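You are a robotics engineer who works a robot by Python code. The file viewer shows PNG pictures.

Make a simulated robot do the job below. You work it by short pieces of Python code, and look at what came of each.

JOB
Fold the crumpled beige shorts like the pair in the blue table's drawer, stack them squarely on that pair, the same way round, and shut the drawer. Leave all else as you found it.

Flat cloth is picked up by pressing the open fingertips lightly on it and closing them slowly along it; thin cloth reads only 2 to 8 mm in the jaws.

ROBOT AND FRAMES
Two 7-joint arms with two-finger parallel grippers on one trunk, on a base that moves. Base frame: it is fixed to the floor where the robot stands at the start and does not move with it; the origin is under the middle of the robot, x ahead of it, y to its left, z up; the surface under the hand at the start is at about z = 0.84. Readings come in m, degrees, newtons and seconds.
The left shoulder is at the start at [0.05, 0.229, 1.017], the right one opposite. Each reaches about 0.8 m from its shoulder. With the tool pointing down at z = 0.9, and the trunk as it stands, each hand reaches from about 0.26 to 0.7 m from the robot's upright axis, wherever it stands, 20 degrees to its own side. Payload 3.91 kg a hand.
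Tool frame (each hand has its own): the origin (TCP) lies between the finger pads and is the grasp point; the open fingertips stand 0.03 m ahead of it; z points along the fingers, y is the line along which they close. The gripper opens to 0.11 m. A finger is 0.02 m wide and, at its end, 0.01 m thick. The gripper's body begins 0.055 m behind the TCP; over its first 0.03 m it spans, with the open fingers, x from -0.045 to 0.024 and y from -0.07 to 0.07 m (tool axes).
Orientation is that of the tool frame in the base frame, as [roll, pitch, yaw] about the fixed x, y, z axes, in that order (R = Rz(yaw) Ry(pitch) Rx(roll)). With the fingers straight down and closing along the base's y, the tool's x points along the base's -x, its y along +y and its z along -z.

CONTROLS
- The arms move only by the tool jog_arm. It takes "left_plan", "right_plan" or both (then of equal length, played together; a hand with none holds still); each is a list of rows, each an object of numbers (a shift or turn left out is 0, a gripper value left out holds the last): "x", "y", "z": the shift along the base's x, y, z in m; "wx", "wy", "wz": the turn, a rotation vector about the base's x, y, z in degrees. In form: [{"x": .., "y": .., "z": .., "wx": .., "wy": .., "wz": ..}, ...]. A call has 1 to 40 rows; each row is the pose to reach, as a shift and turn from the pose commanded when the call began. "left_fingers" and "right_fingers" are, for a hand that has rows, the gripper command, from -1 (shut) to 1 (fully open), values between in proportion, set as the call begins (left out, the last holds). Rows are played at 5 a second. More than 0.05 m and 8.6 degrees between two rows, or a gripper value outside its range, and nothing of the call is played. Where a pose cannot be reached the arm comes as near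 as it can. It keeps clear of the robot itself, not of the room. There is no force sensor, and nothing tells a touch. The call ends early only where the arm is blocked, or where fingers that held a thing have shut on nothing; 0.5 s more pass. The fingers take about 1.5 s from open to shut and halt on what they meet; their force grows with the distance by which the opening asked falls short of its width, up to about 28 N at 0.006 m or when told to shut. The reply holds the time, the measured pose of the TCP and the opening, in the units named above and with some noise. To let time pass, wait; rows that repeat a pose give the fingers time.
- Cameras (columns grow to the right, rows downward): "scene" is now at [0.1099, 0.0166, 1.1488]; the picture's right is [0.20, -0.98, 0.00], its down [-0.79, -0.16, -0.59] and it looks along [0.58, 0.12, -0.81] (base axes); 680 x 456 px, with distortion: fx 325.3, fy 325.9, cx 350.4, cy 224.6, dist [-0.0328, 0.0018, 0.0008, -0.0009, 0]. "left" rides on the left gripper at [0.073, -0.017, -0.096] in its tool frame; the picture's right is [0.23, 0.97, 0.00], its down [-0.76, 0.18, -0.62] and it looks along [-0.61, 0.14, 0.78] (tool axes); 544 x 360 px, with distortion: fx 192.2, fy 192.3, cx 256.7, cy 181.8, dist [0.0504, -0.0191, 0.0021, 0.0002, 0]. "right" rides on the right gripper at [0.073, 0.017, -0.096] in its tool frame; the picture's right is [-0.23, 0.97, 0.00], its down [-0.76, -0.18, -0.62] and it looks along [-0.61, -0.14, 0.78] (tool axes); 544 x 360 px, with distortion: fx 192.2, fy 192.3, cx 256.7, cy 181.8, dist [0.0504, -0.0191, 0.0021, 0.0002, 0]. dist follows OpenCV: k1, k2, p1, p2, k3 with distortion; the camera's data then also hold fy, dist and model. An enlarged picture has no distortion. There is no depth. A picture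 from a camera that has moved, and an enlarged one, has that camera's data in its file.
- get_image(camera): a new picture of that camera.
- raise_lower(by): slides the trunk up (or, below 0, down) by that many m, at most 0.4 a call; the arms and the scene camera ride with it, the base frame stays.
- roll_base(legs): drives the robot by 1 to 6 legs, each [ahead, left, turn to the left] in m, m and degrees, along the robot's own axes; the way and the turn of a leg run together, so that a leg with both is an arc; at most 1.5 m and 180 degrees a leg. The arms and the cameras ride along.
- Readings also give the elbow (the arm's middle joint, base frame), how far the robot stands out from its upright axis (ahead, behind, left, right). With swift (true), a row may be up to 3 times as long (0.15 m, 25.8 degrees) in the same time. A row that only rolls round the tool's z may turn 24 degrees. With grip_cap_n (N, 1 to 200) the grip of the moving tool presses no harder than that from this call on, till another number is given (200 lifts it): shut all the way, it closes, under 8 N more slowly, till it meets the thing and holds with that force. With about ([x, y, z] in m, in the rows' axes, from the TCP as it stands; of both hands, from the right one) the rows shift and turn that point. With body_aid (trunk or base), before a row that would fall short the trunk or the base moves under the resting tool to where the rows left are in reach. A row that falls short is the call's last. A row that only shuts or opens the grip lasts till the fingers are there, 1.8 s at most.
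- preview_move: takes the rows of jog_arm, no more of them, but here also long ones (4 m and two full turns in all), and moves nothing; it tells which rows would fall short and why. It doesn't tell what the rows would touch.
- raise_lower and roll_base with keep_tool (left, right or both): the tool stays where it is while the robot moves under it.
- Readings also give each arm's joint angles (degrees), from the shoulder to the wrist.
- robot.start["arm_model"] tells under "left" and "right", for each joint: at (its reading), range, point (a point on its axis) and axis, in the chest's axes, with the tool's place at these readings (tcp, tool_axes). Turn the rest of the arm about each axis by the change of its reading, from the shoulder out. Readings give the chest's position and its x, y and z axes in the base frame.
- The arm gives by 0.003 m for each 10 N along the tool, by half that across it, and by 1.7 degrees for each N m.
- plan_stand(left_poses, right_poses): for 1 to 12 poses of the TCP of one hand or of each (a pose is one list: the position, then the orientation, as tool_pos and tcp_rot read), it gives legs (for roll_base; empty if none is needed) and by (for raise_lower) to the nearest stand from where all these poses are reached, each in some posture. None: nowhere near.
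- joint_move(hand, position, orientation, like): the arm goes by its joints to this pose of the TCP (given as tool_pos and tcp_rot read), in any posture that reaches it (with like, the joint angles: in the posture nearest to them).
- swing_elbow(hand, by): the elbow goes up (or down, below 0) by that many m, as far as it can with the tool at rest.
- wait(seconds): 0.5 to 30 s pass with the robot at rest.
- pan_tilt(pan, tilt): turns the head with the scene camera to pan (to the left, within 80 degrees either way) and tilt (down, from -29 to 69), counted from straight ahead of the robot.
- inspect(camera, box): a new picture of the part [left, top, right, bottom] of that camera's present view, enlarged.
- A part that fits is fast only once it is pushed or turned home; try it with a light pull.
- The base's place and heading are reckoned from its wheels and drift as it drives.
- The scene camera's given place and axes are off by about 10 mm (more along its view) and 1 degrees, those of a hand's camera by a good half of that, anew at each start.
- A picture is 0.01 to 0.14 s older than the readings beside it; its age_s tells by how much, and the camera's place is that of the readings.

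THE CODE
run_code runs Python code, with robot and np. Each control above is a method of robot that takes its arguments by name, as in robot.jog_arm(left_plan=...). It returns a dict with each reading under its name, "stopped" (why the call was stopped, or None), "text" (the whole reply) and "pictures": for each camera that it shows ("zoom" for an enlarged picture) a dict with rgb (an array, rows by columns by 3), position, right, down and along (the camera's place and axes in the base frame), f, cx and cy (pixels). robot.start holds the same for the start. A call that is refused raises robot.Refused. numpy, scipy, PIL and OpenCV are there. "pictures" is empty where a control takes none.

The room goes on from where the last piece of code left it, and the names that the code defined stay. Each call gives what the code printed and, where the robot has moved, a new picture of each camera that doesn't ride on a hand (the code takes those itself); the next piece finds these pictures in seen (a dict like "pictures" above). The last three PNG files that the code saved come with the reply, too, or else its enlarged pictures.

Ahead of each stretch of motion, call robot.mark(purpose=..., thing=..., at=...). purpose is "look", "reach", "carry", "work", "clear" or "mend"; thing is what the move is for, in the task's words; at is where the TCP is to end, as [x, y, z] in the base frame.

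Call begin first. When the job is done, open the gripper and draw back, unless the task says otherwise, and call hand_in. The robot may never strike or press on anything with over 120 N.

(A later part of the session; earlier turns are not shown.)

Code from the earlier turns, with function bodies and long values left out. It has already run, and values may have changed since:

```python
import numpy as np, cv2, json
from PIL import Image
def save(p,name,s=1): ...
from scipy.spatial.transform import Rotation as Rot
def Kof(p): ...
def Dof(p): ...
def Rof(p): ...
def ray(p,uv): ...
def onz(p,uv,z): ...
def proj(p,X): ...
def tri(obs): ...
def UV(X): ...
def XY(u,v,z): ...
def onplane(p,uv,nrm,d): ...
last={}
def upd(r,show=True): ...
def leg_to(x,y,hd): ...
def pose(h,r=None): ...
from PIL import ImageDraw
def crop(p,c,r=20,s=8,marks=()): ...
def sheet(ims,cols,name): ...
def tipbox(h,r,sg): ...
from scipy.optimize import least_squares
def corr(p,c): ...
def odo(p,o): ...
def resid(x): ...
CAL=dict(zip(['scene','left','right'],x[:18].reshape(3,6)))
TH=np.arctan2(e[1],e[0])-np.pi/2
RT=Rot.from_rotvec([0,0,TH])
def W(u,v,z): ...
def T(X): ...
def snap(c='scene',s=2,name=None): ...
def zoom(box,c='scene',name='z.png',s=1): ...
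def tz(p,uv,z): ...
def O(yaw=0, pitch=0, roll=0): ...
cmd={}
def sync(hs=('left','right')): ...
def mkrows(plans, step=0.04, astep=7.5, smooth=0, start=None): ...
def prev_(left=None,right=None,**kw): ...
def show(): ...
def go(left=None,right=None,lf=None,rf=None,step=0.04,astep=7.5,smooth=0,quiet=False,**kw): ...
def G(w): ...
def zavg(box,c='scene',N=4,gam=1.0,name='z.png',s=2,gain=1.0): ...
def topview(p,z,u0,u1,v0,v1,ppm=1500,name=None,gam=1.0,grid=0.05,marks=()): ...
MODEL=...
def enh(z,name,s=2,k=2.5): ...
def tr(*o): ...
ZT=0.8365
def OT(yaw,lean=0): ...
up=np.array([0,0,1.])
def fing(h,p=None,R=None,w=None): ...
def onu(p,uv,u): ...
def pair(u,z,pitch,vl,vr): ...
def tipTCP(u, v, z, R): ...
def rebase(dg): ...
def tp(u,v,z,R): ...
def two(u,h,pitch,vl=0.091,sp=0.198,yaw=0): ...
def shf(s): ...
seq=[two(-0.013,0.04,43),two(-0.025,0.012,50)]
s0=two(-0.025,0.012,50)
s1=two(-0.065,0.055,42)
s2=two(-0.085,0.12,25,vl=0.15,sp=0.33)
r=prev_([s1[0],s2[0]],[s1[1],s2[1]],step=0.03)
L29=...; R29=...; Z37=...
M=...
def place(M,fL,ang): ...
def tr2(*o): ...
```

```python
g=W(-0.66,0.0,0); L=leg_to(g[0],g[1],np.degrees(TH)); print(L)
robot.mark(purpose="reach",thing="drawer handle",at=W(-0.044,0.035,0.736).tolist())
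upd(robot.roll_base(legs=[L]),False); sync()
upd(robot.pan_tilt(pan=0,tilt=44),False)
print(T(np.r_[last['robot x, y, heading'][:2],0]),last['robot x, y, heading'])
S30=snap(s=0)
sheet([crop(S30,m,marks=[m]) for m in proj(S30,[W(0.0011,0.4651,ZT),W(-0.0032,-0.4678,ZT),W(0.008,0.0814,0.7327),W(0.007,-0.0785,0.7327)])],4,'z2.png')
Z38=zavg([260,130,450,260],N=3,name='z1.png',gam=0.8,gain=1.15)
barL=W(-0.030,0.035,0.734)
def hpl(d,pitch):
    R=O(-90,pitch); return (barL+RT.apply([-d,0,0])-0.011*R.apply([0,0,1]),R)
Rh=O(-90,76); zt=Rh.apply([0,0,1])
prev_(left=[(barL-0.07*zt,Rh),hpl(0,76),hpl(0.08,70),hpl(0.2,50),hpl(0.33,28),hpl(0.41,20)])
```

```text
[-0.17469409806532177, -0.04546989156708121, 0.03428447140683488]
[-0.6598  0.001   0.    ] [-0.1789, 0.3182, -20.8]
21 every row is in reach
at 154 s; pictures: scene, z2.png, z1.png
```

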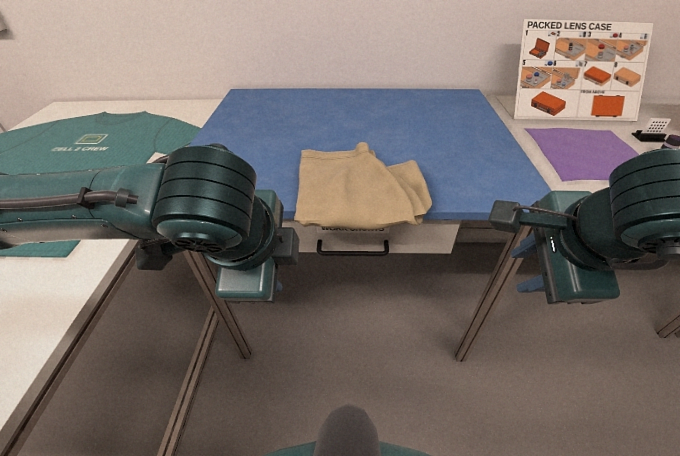

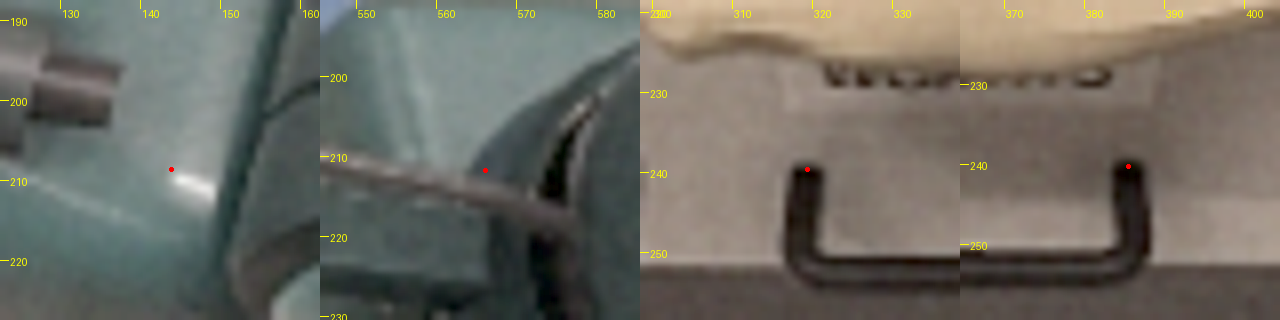

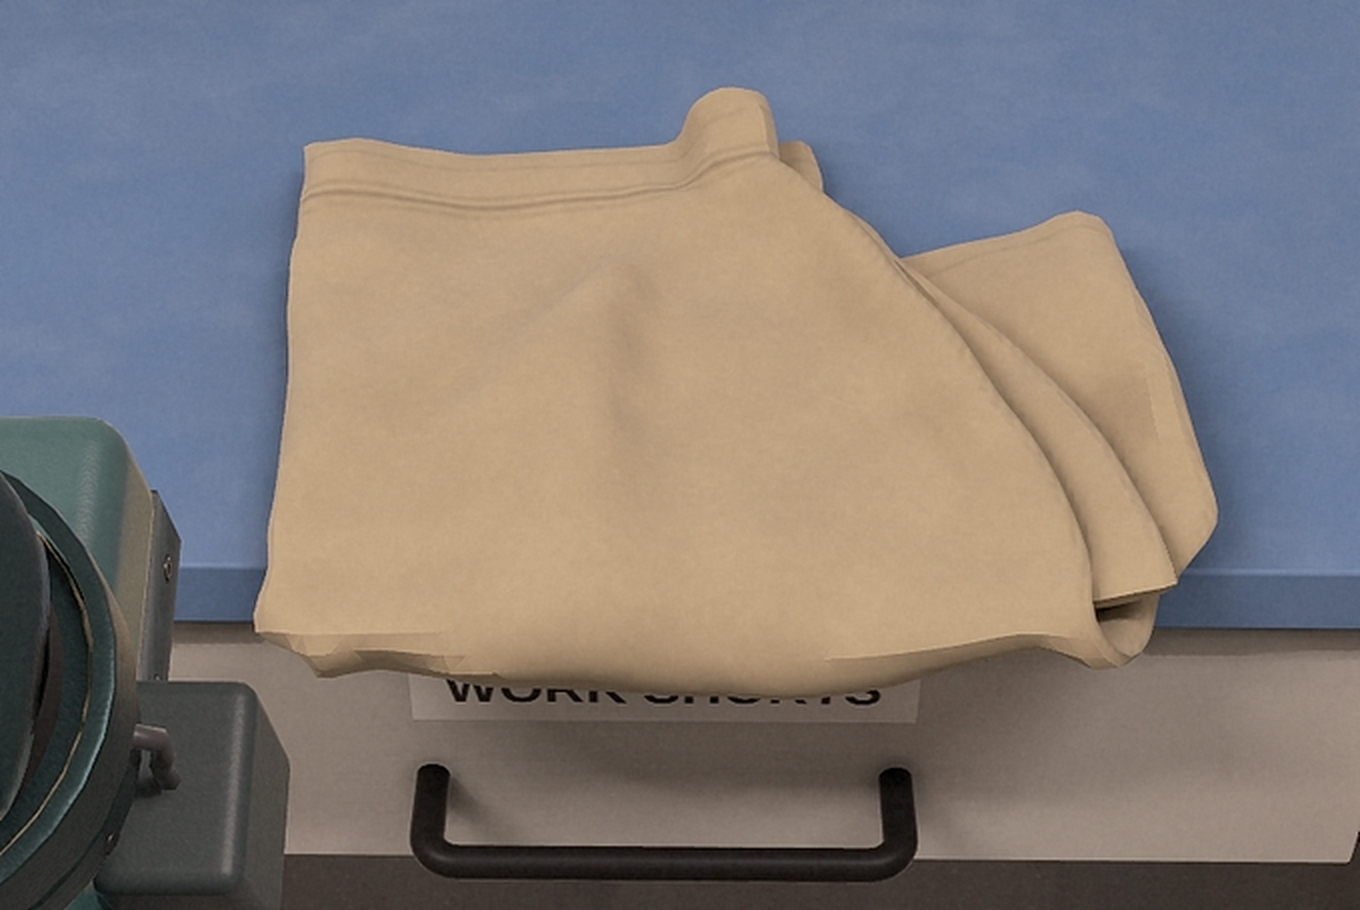

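```python
go(left=[(barL-0.14*zt+0.03*up,O(-90,70)),(barL-0.065*zt,Rh)],lf=G(0.036),smooth=1)
L31=snap('left',name='z1.png')
print(proj(L31,[W(-0.030,v,0.734) for v in(.06,.035,-.06)])*2)
```

```text
t 156.4 stopped None chest z 1.1591
  left [-0.094   0.0347  0.7498] err [-0.001  -0.0003  0.0001] 0.2 w 0.0359 q [55.3, 9.5, -112.3, 68.4, -24.1, -69.4, 32.8] el [-0.3584  0.261   0.9771]
  right [-0.2759 -0.2262  0.9846] err [-0.0005  0.     -0.0001] 0.0 w 0.0356 q [119.3, 62.9, -122.6, 138.9, -111.2, 69.7, -11.0] el [-0.4664 -0.4981  1.226 ]
[[539.0743 222.49  ]
 [525.0524 275.5059]
 [488.4472 413.7287]]
at 156 s; pictures: scene, z1.png
```

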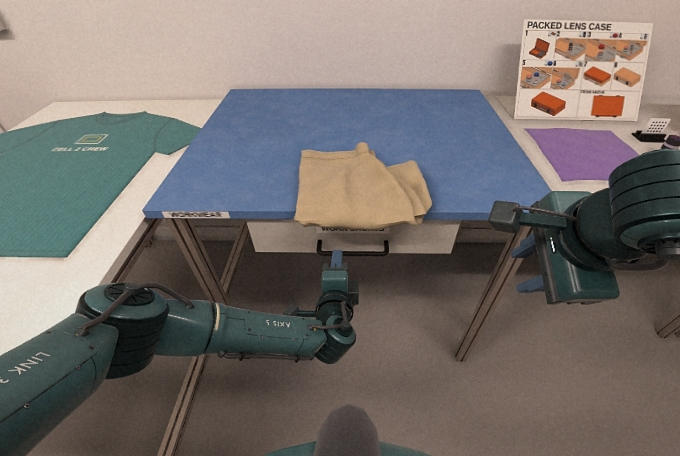

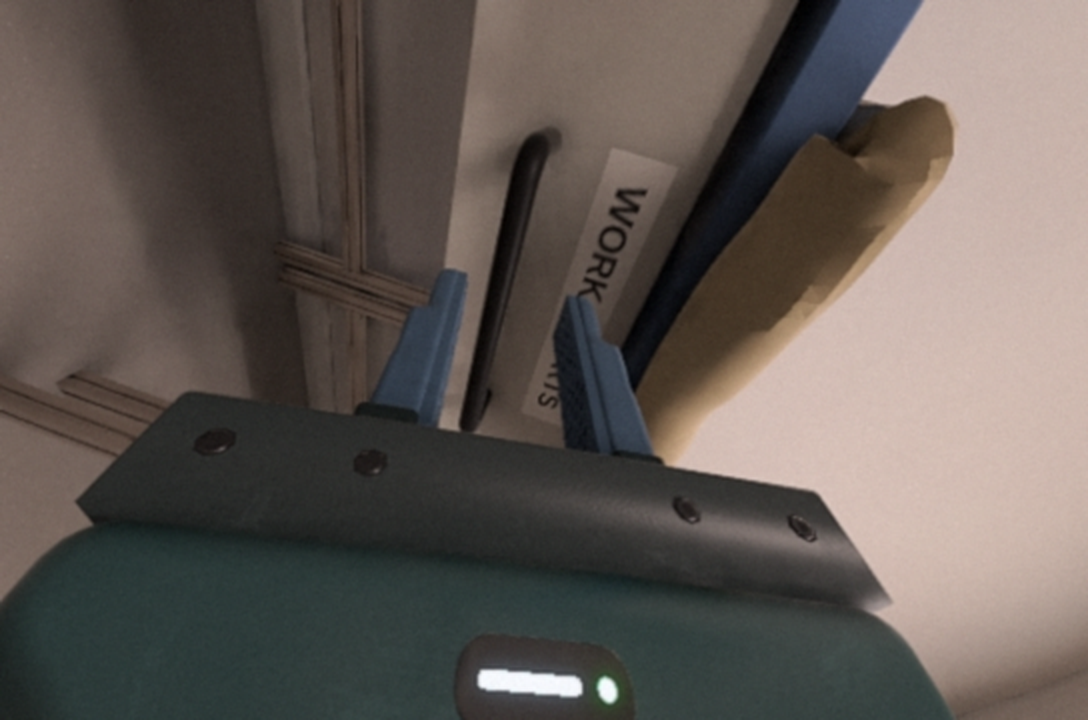

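```python
p,R=pose('left'); w=last['left_width']/2
print('tips pred',proj(L31,p+R.apply([[.01,-w,.03],[.01,w,.03],[-.01,w,.03],[.01,-w-.01,.03],[.01,w+.01,.03]]))*2)
ZL=zavg([200,50,360,220],'left',N=3,name='z1.png',gam=0.75,gain=1.1)
print(proj(ZL,p+R.apply([[.01,-w,.03],[.01,w,.03],[-.01,w,.03]]))*2, proj(ZL,[W(-0.030,v,0.734) for v in(.06,.035,-.06)])*2)
print('bar at u=-0.03',onu(L31,np.array([[515,222],[502,275],[472,413]])/2,-0.030))
print('label',onu(L31,np.array([[613,148],[677,168]])/2,0.0077),onu(Z38,np.array([[414,720]])/2,0.0077))
```

```text
tips pred [[483.7539 284.5626]
 [575.6566 304.1186]
 [560.2827 345.1814]
 [457.1116 278.8332]
 [600.402  309.3295]]
[[383.368  385.4476]
 [579.3087 427.1792]
 [546.6584 514.6804]] [[501.1355 254.06  ]
 [471.4366 366.1708]
 [393.3864 660.8043]]
bar at u=-0.03 [[-0.03    0.0571  0.7238]
 [-0.03    0.0315  0.7233]
 [-0.03   -0.0644  0.7238]]
label [[0.0077 0.089  0.7528]
 [0.0077 0.0886 0.7824]] [0.0077 0.0854 0.7566]
at 156 s; pictures: z1.png
```

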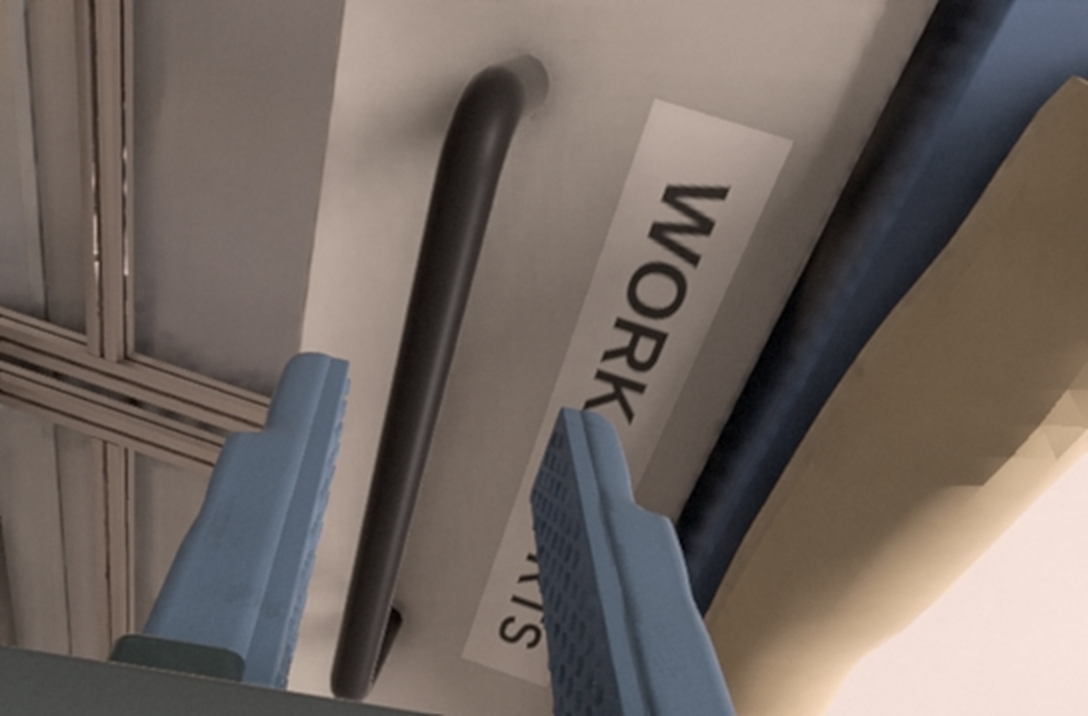

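```python
CAL['left']=CAL['left']+np.array([0,0,0,0.0042,0.003,0])
barL=W(-0.031,0.035,0.728)
go(left=[hpl(0,76)+(2,)],step=0.03,quiet=True)
go(left=[hpl(0,76)],lf=-1,grip_cap_n=200)
err=pose('left')[0]-cmd['left'][0]
if 0.008<last['left_width']<0.016:
    barL=barL+np.array([0,0,err[2]*1.2])
    robot.mark(purpose="work",thing="drawer",at=hpl(0.38,22)[0].tolist())
    go(left=[hpl(0.01,76),hpl(0.03,76),hpl(0.09,70)],step=0.02)
    L32=snap('left',name='z2.png'); Z39=zavg([260,130,450,290],N=2,name='z1.png',gam=0.8,gain=1.15)
```

```text
t 157.9 stopped None chest z 1.1588
  left [-0.0421  0.0353  0.7324] err [-0.0004  0.0003  0.0017] 0.1 w 0.0119 q [54.8, 2.3, -113.0, 48.6, -24.2, -57.5, 38.0] el [-0.3595  0.2217  0.9729]
  right [-0.2762 -0.2263  0.9849] err [-0.0008 -0.0001  0.0002] 0.1 w 0.0356 q [119.4, 62.9, -122.5, 138.9, -111.1, 69.7, -11.0] el [-0.4664 -0.4981  1.226 ]
t 159.3 stopped None chest z 1.1587
  left [-0.1316  0.036   0.7337] err [-0.0003  0.001  -0.0001] 0.5 w 0.0119 q [54.6, 11.9, -113.4, 75.9, -20.2, -72.4, 30.3] el [-0.3631  0.274   0.9739]
  right [-0.276  -0.2261  0.985 ] err [-0.0007  0.0001  0.0003] 0.0 w 0.0356 q [119.4, 62.9, -122.5, 138.9, -111.0, 69.7, -11.1] el [-0.4664 -0.4981  1.226 ]
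at 159 s; pictures: scene, z2.png, z1.png
```

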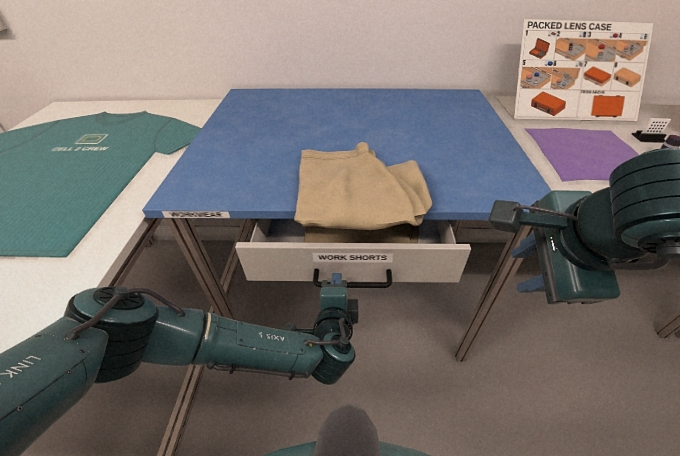

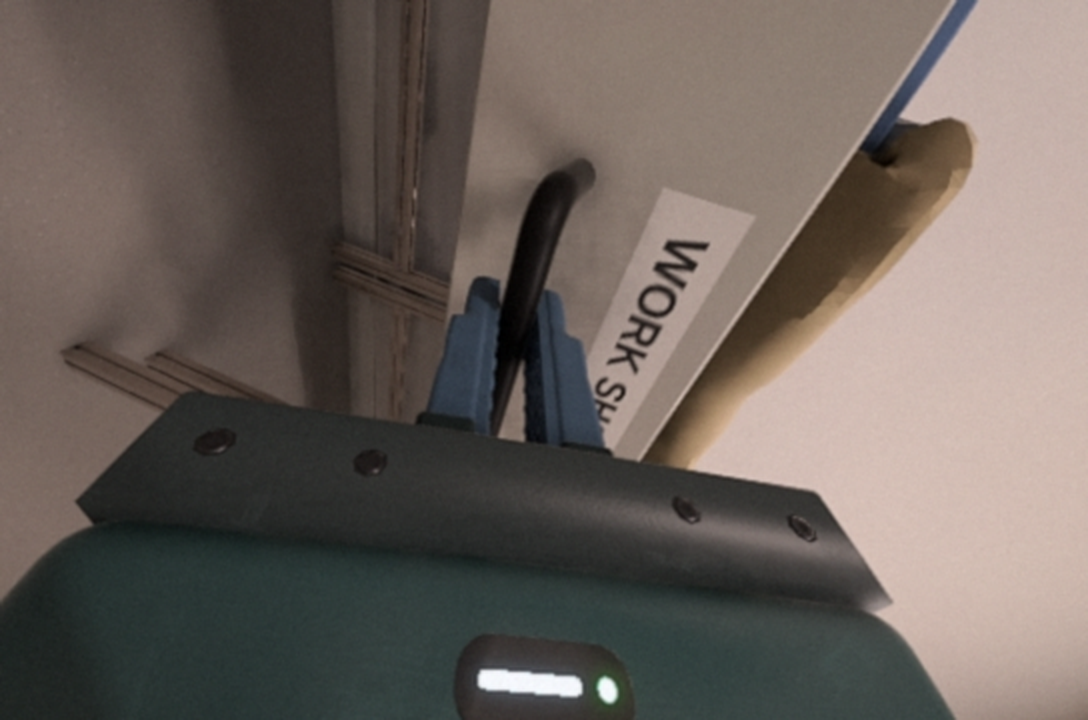

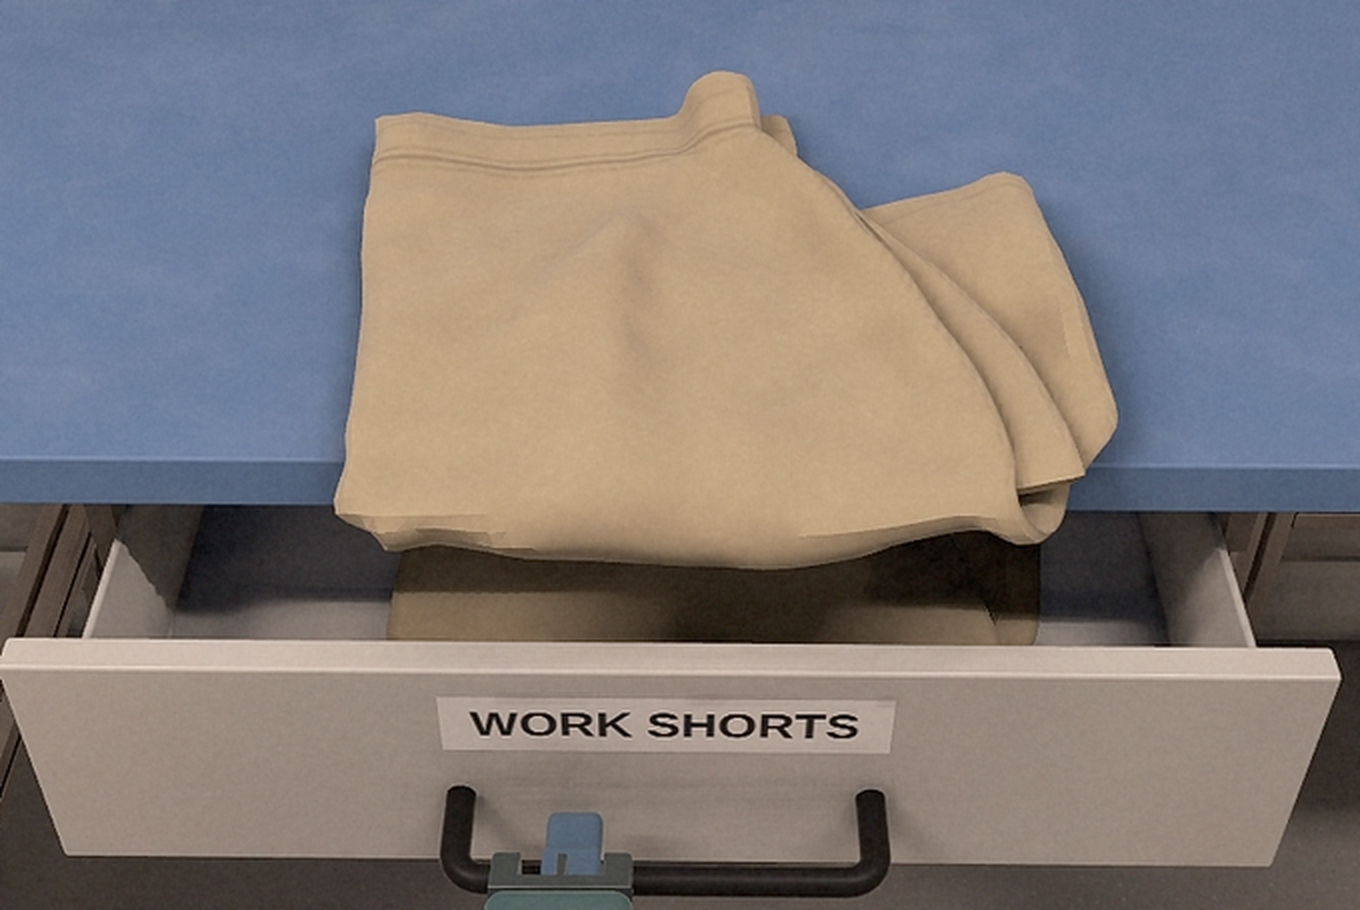

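```python
go(left=[hpl(0.2,52),hpl(0.33,30),hpl(0.36,27)],step=0.03)
pull=0.36
def uerr(h): return RT.inv().apply(pose(h)[0]-cmd[h][0])[0]
e0=uerr('left')
while pull<0.405 and uerr('left')<e0+0.0025 and uerr('left')<0.004 and not last['stopped']:
    pull+=0.012; go(left=[hpl(pull,27-(pull-0.36)*120)+(2,)],quiet=True); print(round(pull,3),round(uerr('left'),4),last['left_width'])
show()
S33=snap(s=2); L33=snap('left',name='z2.png')
```

```text
t 161.7 stopped None chest z 1.1588
  left [-0.3956  0.0372  0.7435] err [0.0004 0.0022 0.0036] 0.9 w 0.0119 q [47.7, 20.6, -110.1, 120.6, 12.1, -95.0, 20.3] el [-0.3932  0.3195  0.9542]
  right [-0.2764 -0.2259  0.9849] err [-0.0011  0.0002  0.0002] 0.1 w 0.0356 q [119.3, 62.9, -122.5, 138.9, -111.1, 69.7, -11.0] el [-0.4664 -0.4981  1.226 ]
0.372 0.0014 0.0119
0.384 0.0008 0.0119
0.396 0.0009 0.0119
0.408 0.0046 0.0119
t 165.2 stopped None chest z 1.1587
  left [-0.4384  0.0372  0.744 ] err [0.0046 0.0022 0.0037] 1.2 w 0.0119 q [44.1, 20.1, -110.2, 124.1, 14.0, -98.0, 21.4] el [-0.406   0.3166  0.9398]
  right [-0.2755 -0.2258  0.9847] err [-0.0001  0.0004  0.    ] 0.0 w 0.0356 q [119.4, 62.9, -122.5, 138.9, -111.0, 69.7, -11.0] el [-0.4664 -0.4981  1.226 ]
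at 165 s; pictures: scene, scene.png, z2.png
```

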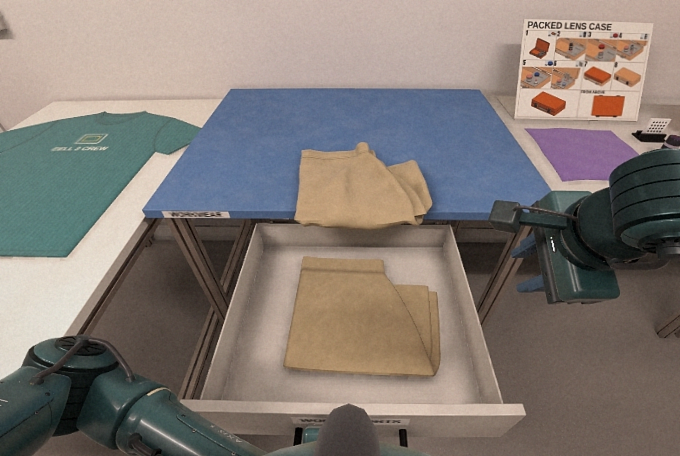

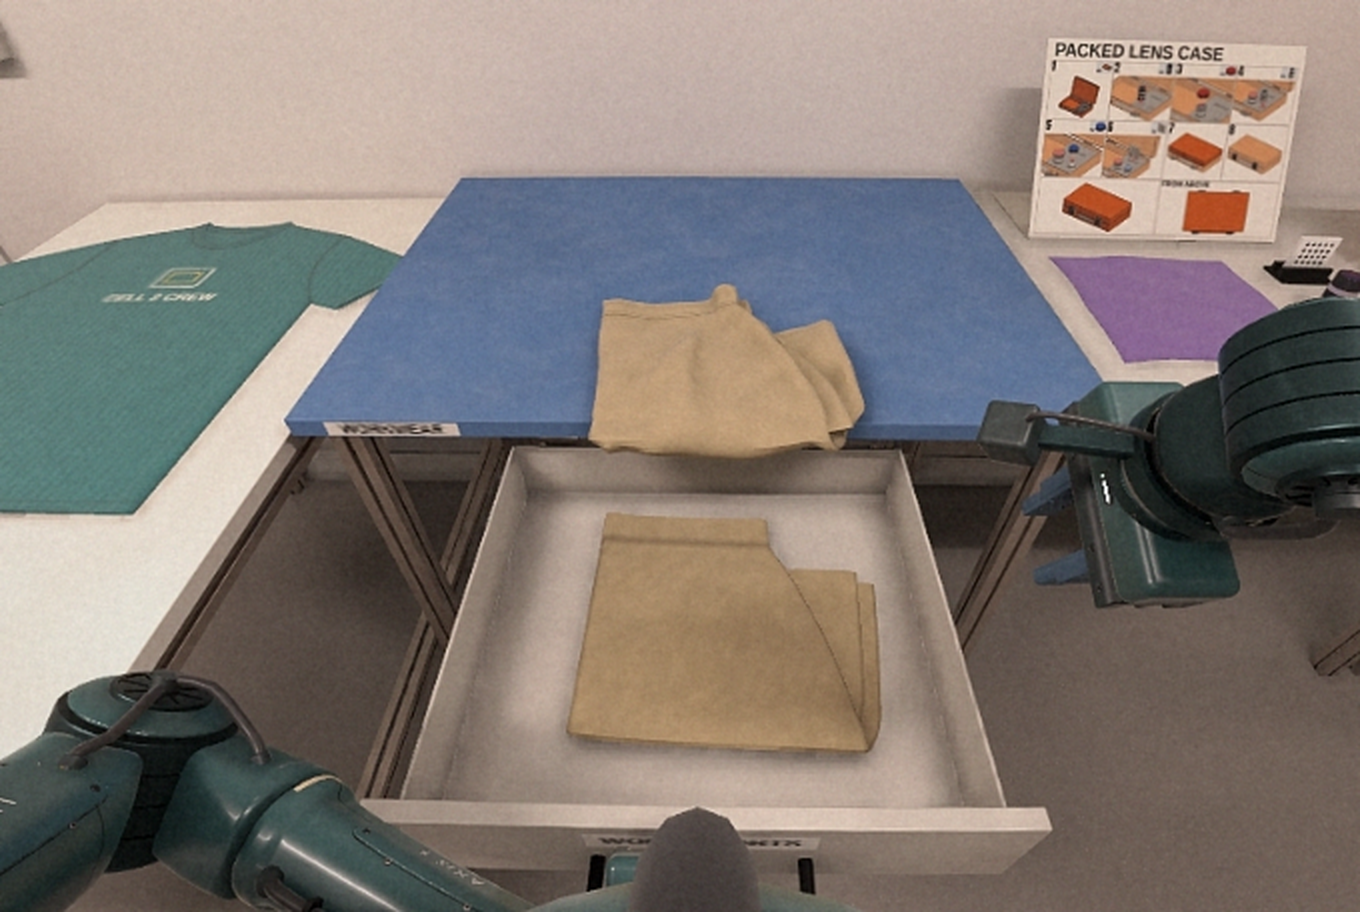

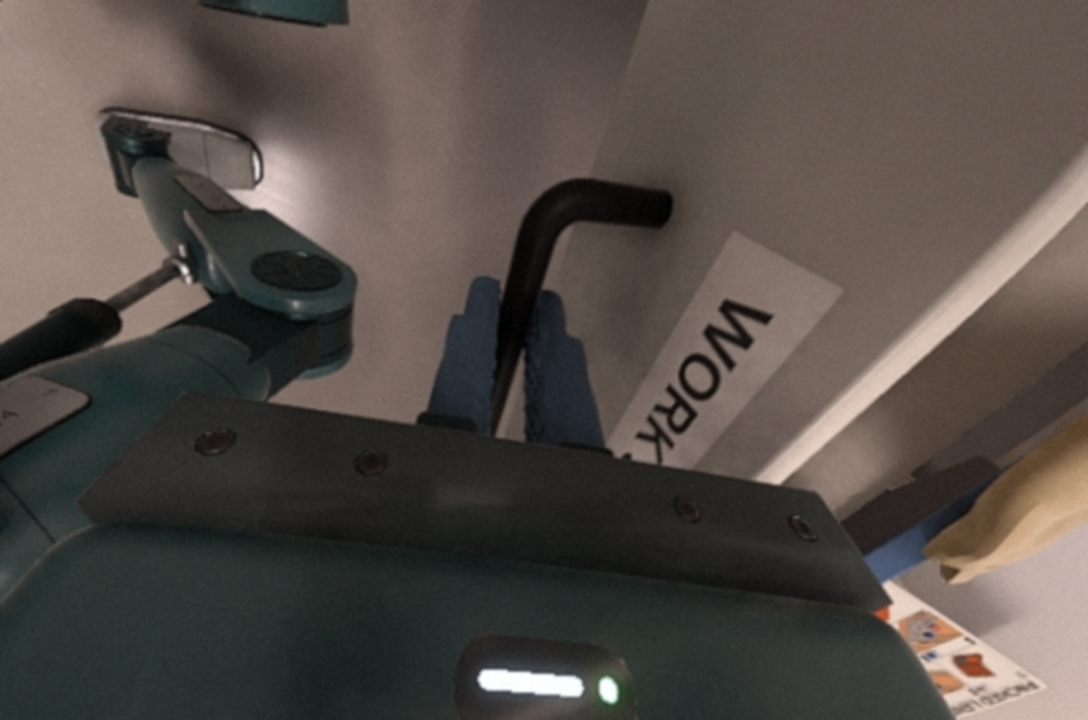

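```python
Z40=zavg([200,215,500,415],N=4,name='z0.png',gam=0.8,gain=1.15)
M0=M+np.array([-0.053,0])
topview(Z40,0.707,-0.40,0.05,-0.25,0.25,ppm=2200,name='z1.png',marks=[M0])
Z41=zavg([280,135,450,250],N=4,name='z2.png',gam=0.8,gain=1.15)
R33=snap('right',name='z3.png')
```

```text
at 165 s; pictures: z1.png, z2.png, z3.png
```

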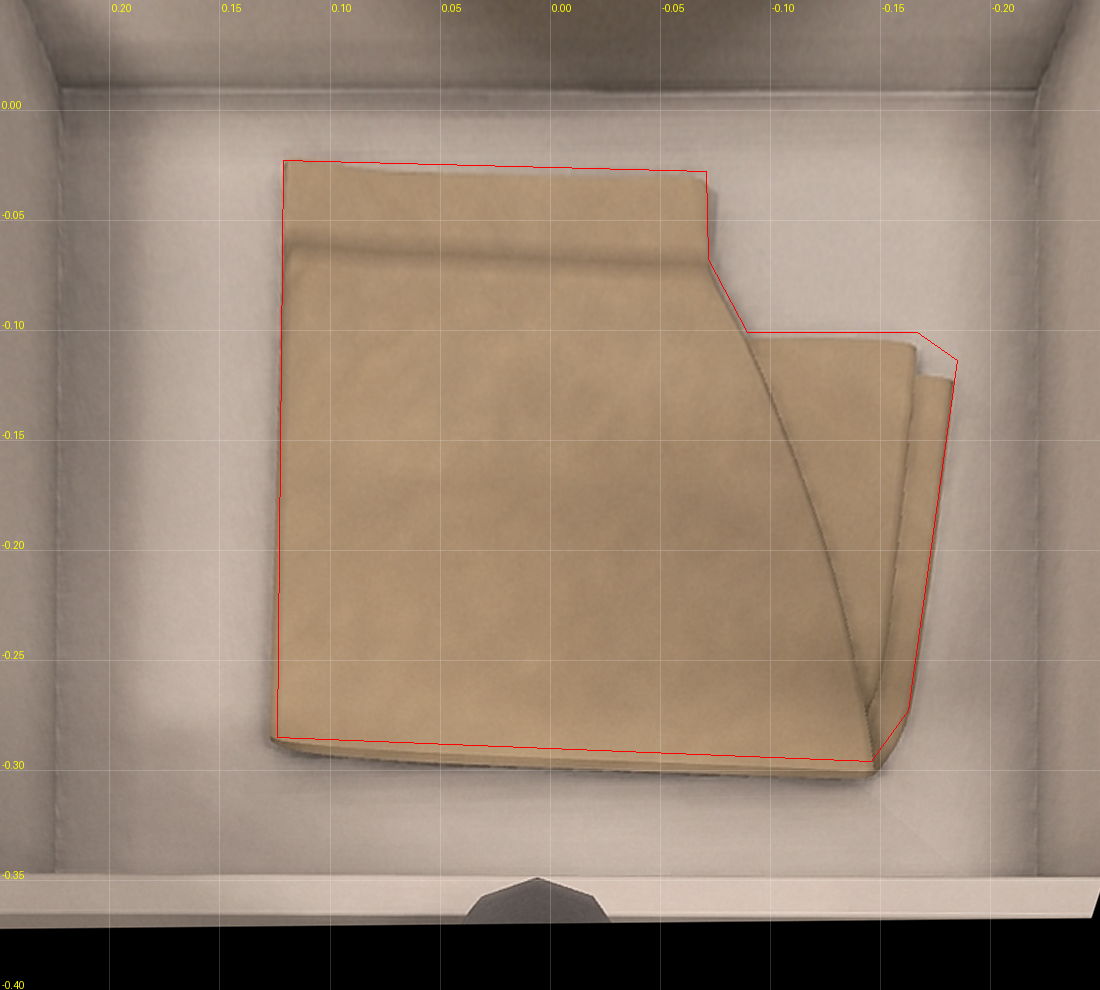

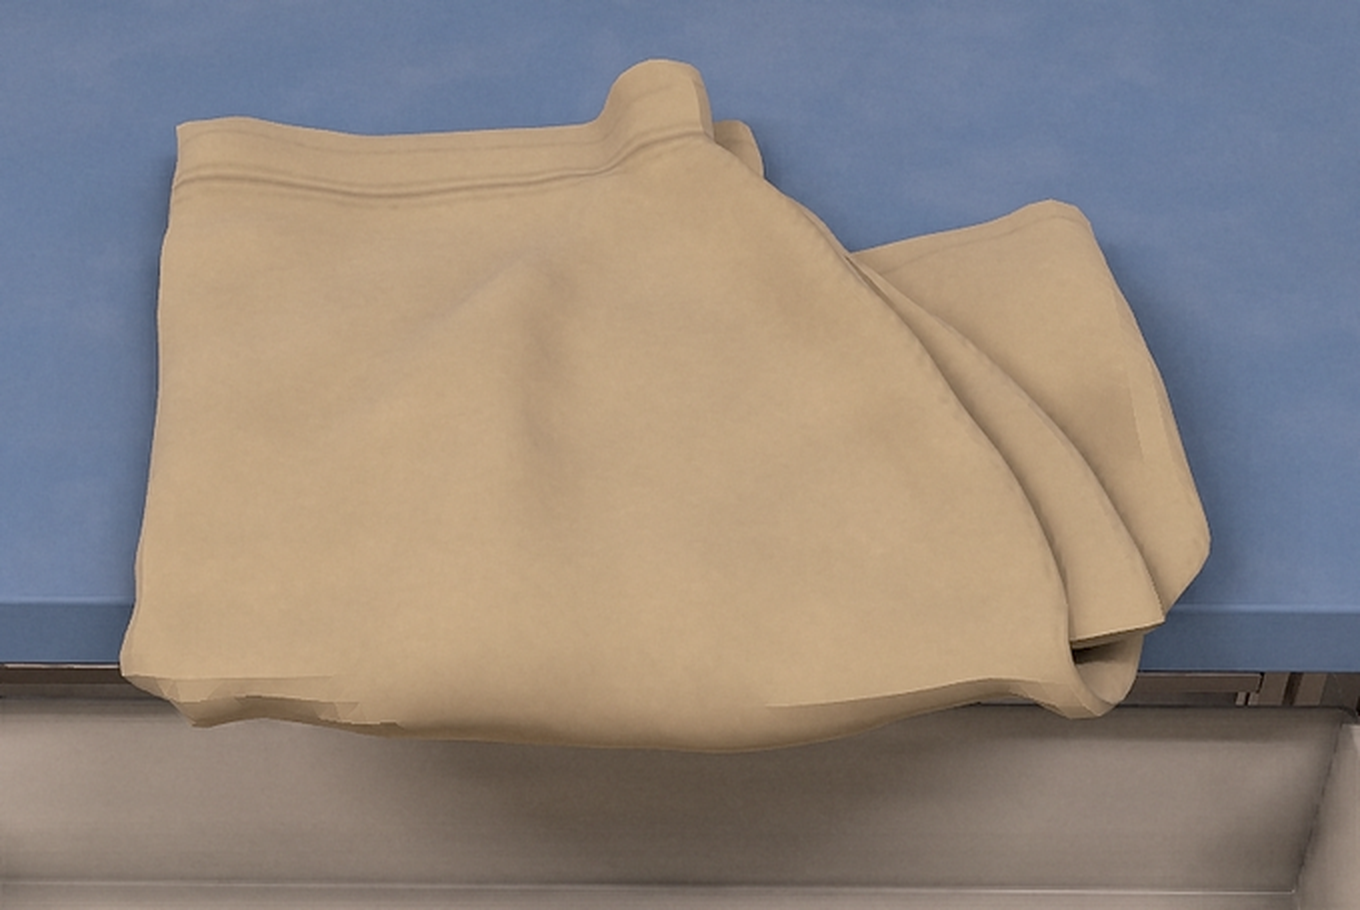

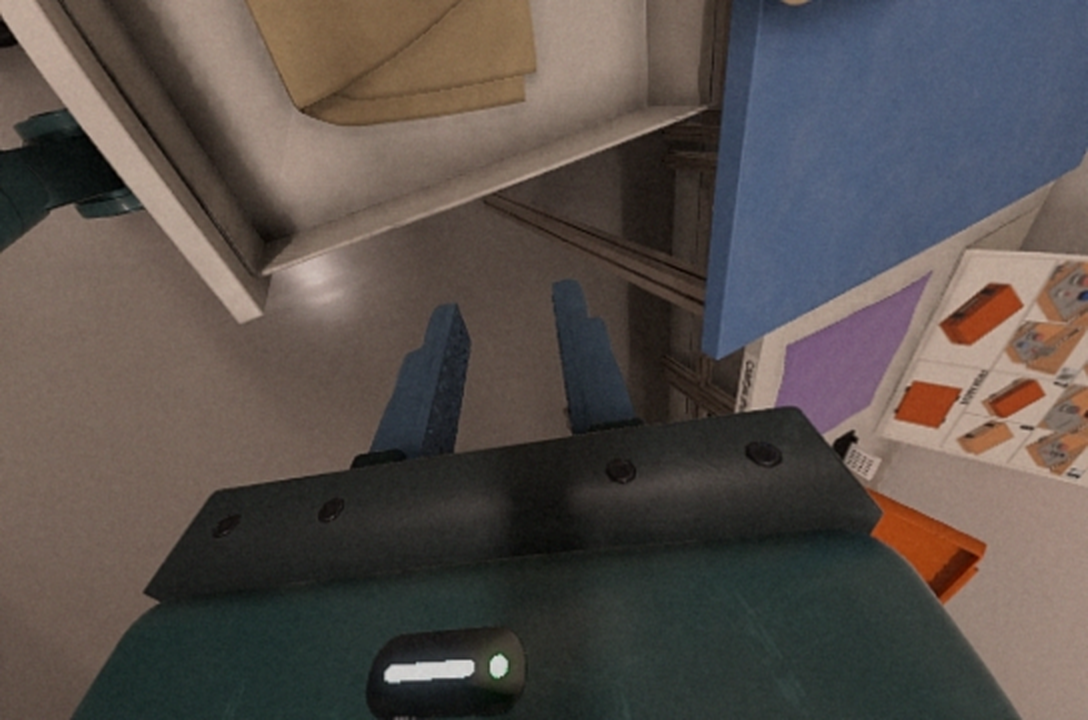

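```python
def tw(u,z,pitch,vl=0.088,sp=0.196,yaw=0):
    R=O(-90+yaw,pitch); du=np.sin(np.radians(-yaw))*sp/2
    return tp(u+du,vl,z,R),tp(u-du,vl-sp,z,R)
seqT=[tw(-0.075,0.856,80),tw(-0.012,0.845,80),tw(-0.10,0.86,72),tw(-0.17,0.845,58,0.085,yaw=-1),tw(-0.225,0.79,40,0.082,yaw=-2),tw(-0.252,0.745,27,0.082,yaw=-2),tw(-0.29,0.82,20,0.082)]
Rl=cmd['left'][1]
l0=(W(-0.435,0.05,0.85),O(-90,15))
prev_([l0]+[s[0] for s in seqT],[(cmd['right'][0],cmd['right'][1])]+[s[1] for s in seqT],step=0.05,astep=8.5)
```

```text
24 right hand would fall short: row 8, 9, 10, 11, 12, 13, 14, 15, 16 (row 8: joint 3, 5 at its end (1 is at the shoulder); short by 0.014 m and 3.0 degrees; another posture of the arm reaches the last pose; with body_aid the robot looks for a place from which the rows are in reach)
at 165 s; pictures: scene
```

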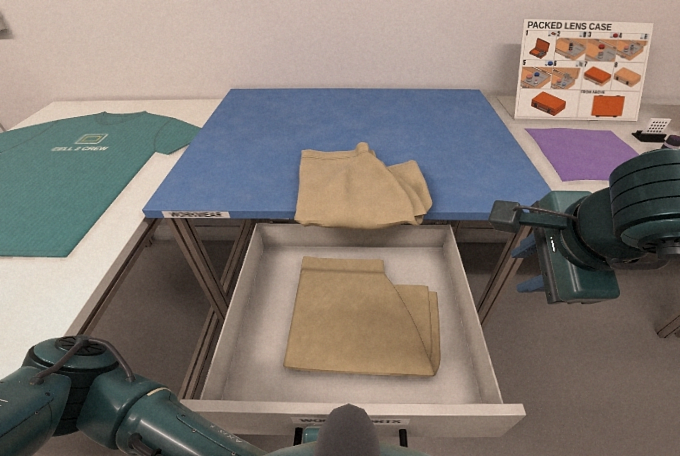

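```python
AM=robot.start['arm_model']
def fk(h,q):
    m=AM[h]; p=np.array(m['tcp']); R=np.array(m['tool_axes']).T; pts=[np.array(x) for x in m['point']]
    Rt=np.eye(3); tt=np.zeros(3)
    for i in range(7):
        Ri=Rot.from_rotvec(np.array(m['axis'][i])*np.radians(q[i]-m['at'][i])).as_matrix()
        tt=tt+Rt@(pts[i]-Ri@pts[i]); Rt=Rt@Ri
    C=np.array(last['chest axes']).T
    return C@(Rt@p+tt)+last['chest position'],Rot.from_matrix(C@Rt@R)
for h in('left','right'):
    p,R=fk(h,last[h+'_joint angles']); print(p-pose(h)[0],np.degrees((R*pose(h)[1].inv()).magnitude()))
def ik(h,p,R,q0):
    q0=np.array(q0,float); lo,hi=np.array(AM[h]['range']).T
    f=lambda q:np.r_[(fk(h,q)[0]-p)*1000,(fk(h,q)[1]*R.inv()).as_rotvec()*300,(q-q0)[:4]*0.02]
    s=least_squares(f,np.clip(q0,lo+1,hi-1),bounds=(lo,hi)); return s.x.round(1),round(s.cost,2)
def tw(u,z,pitch,vl=0.088,sp=0.196,yaw=0):
    du=np.sin(np.radians(-yaw))*sp/2; Y=Rot.from_euler('z',yaw,degrees=True)
    return tp(u+du,vl,z,Y*O(-90,pitch)),tp(u-du,vl-sp,z,Y*O(90,pitch))
endR=tp(-0.16,-0.135,0.96,O(90,65))
for q5 in(30,-30): print(ik('right',*endR,[70,25,-100,100,q5,-80,0]))
for s in(tw(-0.012,0.845,80),tw(-0.17,0.845,58),tw(-0.252,0.745,27)):
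    print(ik('right',*s[1],[60,20,-105,100,10,-80,0]),ik('left',*s[0],[60,20,-105,100,10,-80,0]))
```

```text
[-0.0006  0.0004  0.0001] 0.11258633150581626
[-0.0002  0.0007  0.0005] 0.08475234822848172
(array([ 74.3,  44.4, -97.7, 131.7,   3.8, -86.7,   5.3]), np.float64(0.28))
(array([ 74.3,  44.4, -97.7, 131.7,   3.8, -86.7,   5.3]), np.float64(0.28))
(array([  63.1,   25.1, -103.7,   82.7,  -24.8,  -64.4,   24.7]), np.float64(0.07)) (array([  62.9,   22.1, -103.4,   81.2,  -23.9,  -65.4,   23.7]), np.float64(0.07))
(array([  64.5,   36.3, -103.9,  119.5,   -1.8,  -82.8,   11.4]), np.float64(0.13)) (array([  64.3,   32.5, -103.4,  117.9,   -1. ,  -84.8,   11.3]), np.float64(0.1))
(array([  63.1,   35.3, -105.2,  116. ,   27.5,  -75.2,    6.4]), np.float64(0.1)) (array([  62.9,   31.7, -104.8,  114.4,   28.1,  -76.9,    7.2]), np.float64(0.07))
at 165 s; pictures: none, as the robot has not moved
```

```python
robot.mark(purpose="clear",thing="drawer handle",at=W(-0.19,0.11,0.93).tolist())
e=hpl(0.402,22); e=(e[0]+0.002*up,e[1])
go(left=[e],lf=G(0.034),quiet=True)
go(left=[e],lf=G(0.034),quiet=True) if last['left_width']<0.03 else None
lp=[(e[0]-0.045*e[1].apply([0,0,1]),e[1]),(W(-0.42,0.06,0.88),O(-90,22)),tp(-0.16,0.11,0.92,O(-90,65))]
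r=prev_(left=lp,smooth=1)
if 'every row' in r['text']:
    go(left=lp,smooth=1)
    robot.mark(purpose="reach",thing="folded shorts",at=tw(-0.012,0.845,80)[1][0].tolist())
    r=robot.joint_move(hand='right',position=endR[0].tolist(),orientation=endR[1].as_euler('xyz',degrees=True).tolist(),like=[74,44,-98,131,4,-87,5])
    upd(r,False); sync(['right']); show()
```

```text
12 left hand would fall short: row 2, 3, 4, 5, 6, 7, 8, 9, 10, 11, 12 (row 2: the arm would meet the robot's body; short by 0.005 m and 0.0 degrees; another posture of the arm reaches the last pose; with body_aid the robot looks for a place from which the rows are in reach)
at 166 s; pictures: scene
```

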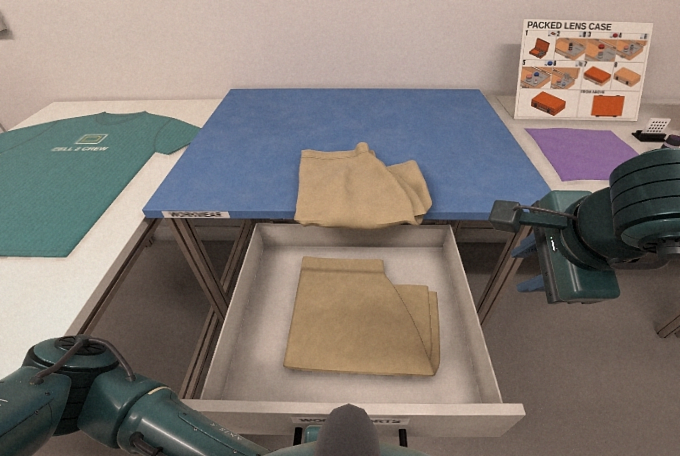

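```python
lp=[(e[0]+RT.apply([-0.004,0.003,0.035]),O(-90,15)),(W(-0.425,0.07,0.86),O(-90,5)),(W(-0.35,0.09,0.91),O(-90,22)),tp(-0.16,0.11,0.92,O(-90,65))]
r=prev_(left=lp)
if 'every row' in r['text']:
    robot.mark(purpose="clear",thing="drawer handle",at=lp[-1][0].tolist())
    go(left=lp)
    robot.mark(purpose="reach",thing="folded shorts",at=tw(-0.012,0.845,80)[1][0].tolist())
    r=robot.joint_move(hand='right',position=endR[0].tolist(),orientation=endR[1].as_euler('xyz',degrees=True).tolist(),like=[74,44,-98,131,4,-87,5])
    upd(r,False); sync(['right']); show()
```

```text
13 every row is in reach
t 169.1 stopped None chest z 1.1589
  left [-0.1875  0.1101  0.9325] err [-0.0003  0.0001 -0.0002] 0.3 w 0.0339 q [68.9, 38.5, -99.9, 126.2, -2.5, -87.6, 7.6] el [-0.3721  0.4052  1.0641]
  right [-0.2761 -0.2262  0.9848] err [-0.0007 -0.0001  0.0001] 0.0 w 0.0356 q [119.3, 62.9, -122.6, 138.9, -111.1, 69.7, -11.0] el [-0.4664 -0.4981  1.226 ]
t 173.2 stopped None chest z 1.1583
  left [-0.1877  0.1101  0.9323] err [-0.0005  0.0001 -0.0004] 0.2 w 0.0339 q [68.9, 38.6, -99.8, 126.3, -2.3, -87.7, 7.6] el [-0.3722  0.4056  1.0629]
  right [-0.1876 -0.1351  0.9729] err [0. 0. 0.] 0.0 w 0.0356 q [72.5, 44.6, -95.5, 131.8, 3.8, -86.8, 3.9] el [-0.3852 -0.433   1.0861]
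at 173 s; pictures: scene
```

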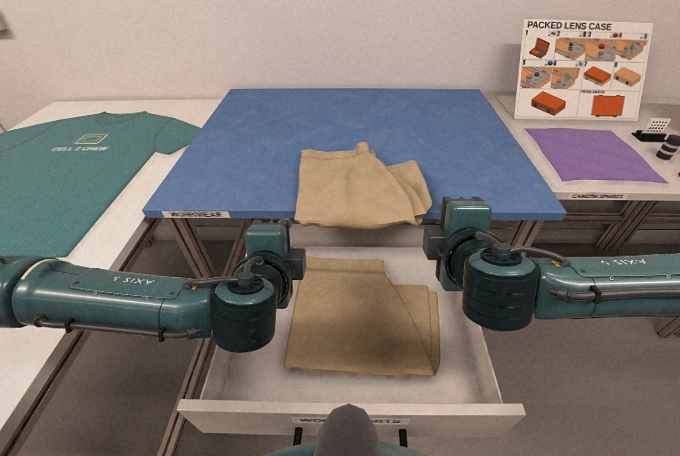

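```python
seqT=[tw(-0.075,0.856,80),tw(-0.012,0.845,80),tw(-0.10,0.86,72),tw(-0.17,0.845,58,0.085,yaw=-1),tw(-0.225,0.79,40,0.082,yaw=-2),tw(-0.252,0.745,27,0.082,yaw=-2),tw(-0.29,0.82,20,0.082)]
r=prev_([s[0] for s in seqT],[s[1] for s in seqT],step=0.05,astep=8.5)
if 'every row' in r['text']:
    s=seqT[0]; go([s[0]],[s[1]],lf=G(0.09),rf=G(0.09),step=0.025)
    L34=snap('left',s=0); R34=snap('right',s=0)
    for h,p_,nm in(('left',L34,'z1.png'),('right',R34,'z2.png')):
        p,R=seqT[1][0 if h=='left' else 1]
        im=Image.fromarray(p_['rgb']).resize((1088,720),Image.LANCZOS).point(lambda v:int(255*(v/255)**0.75)); d=ImageDraw.Draw(im)
        for sg in(1,-1):
            q=proj(p_,p+R.apply([[.01,sg*.045,-.03],[.01,sg*.045,.03],[-.01,sg*.045,.03]]))*2+.5; d.line([tuple(x) for x in q],fill='red')
        q=proj(p_,p+R.apply([[.01,0,0],[.01,0,.03],[-.01,0,.03]]))*2+.5; d.line([tuple(x) for x in q],fill='lime')
        im.save(nm)
```

```text
16 every row is in reach
t 175.5 stopped None chest z 1.1593
  left [-0.1051  0.0878  0.8611] err [-0.0006 -0.0002 -0.0001] 0.3 w 0.0904 q [61.3, 27.2, -104.4, 96.6, -25.3, -76.1, 20.7] el [-0.361   0.3528  1.0179]
  right [-0.1039 -0.108   0.861 ] err [ 0.0006  0.     -0.0002] 0.1 w 0.0898 q [59.2, 30.7, -101.8, 97.8, -27.5, -73.7, 19.7] el [-0.3724 -0.3706  1.0141]
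at 176 s; pictures: scene, z1.png, z2.png
```

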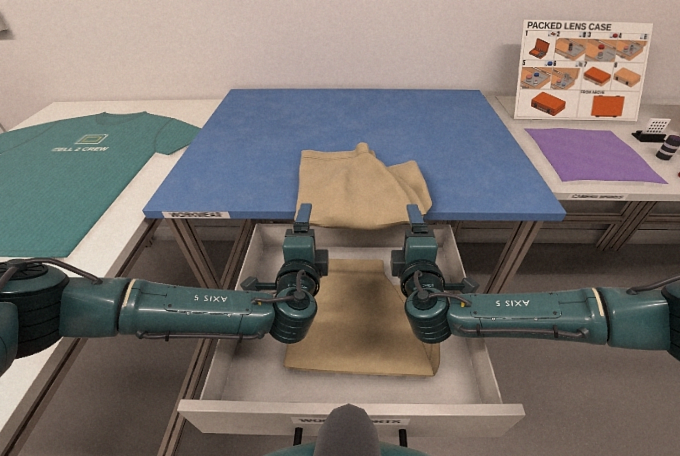

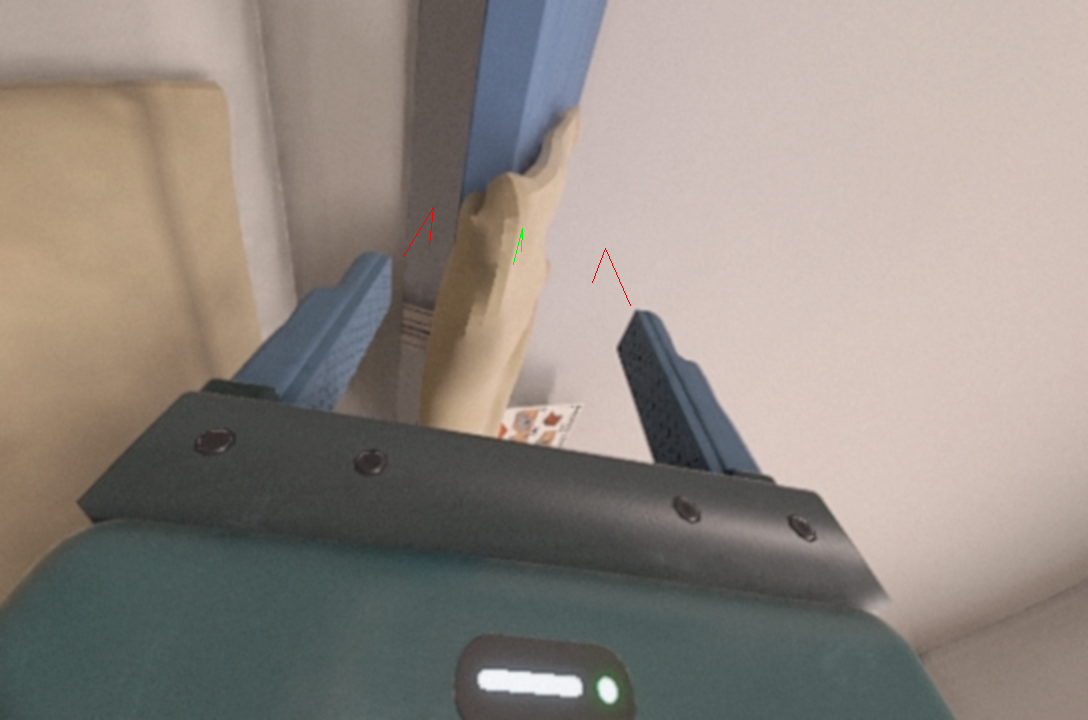

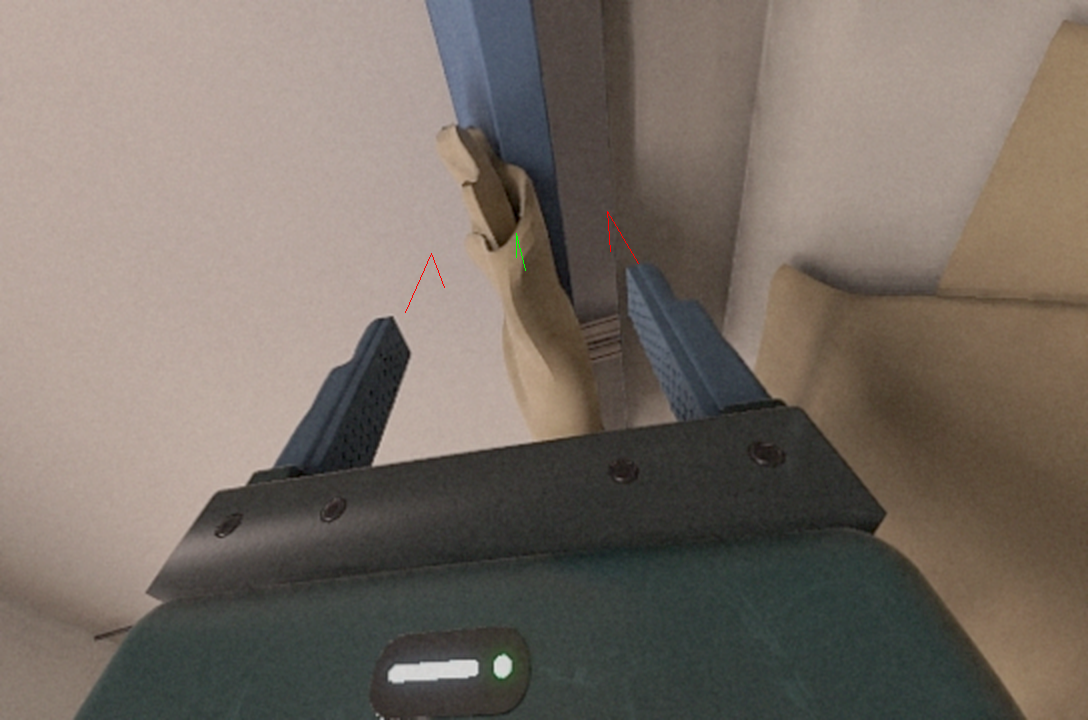

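```python
s=tw(-0.012,0.844,80)
go([s[0]],[s[1]],step=0.02,quiet=True)
go([s[0]],[s[1]],lf=-1,rf=-1,grip_cap_n=200)
L35=snap('left',name='z1.png'); R35=snap('right',name='z2.png')
Z42=zavg([270,135,460,265],N=3,name='z3.png',gam=0.8,gain=1.15)
```

```text
t 179.1 stopped None chest z 1.1588
  left [-0.0421  0.0873  0.8492] err [-0.0005 -0.0007 -0.    ] 0.3 w 0.0092 q [62.8, 22.0, -103.3, 81.0, -23.7, -65.3, 23.7] el [-0.3488  0.3264  1.02  ]
  right [-0.0409 -0.1078  0.8492] err [ 0.0006  0.0002 -0.    ] 0.1 w 0.0077 q [61.2, 25.1, -100.9, 82.1, -26.1, -63.6, 23.1] el [-0.3568 -0.3435  1.0159]
at 179 s; pictures: scene, z1.png, z2.png, z3.png
```

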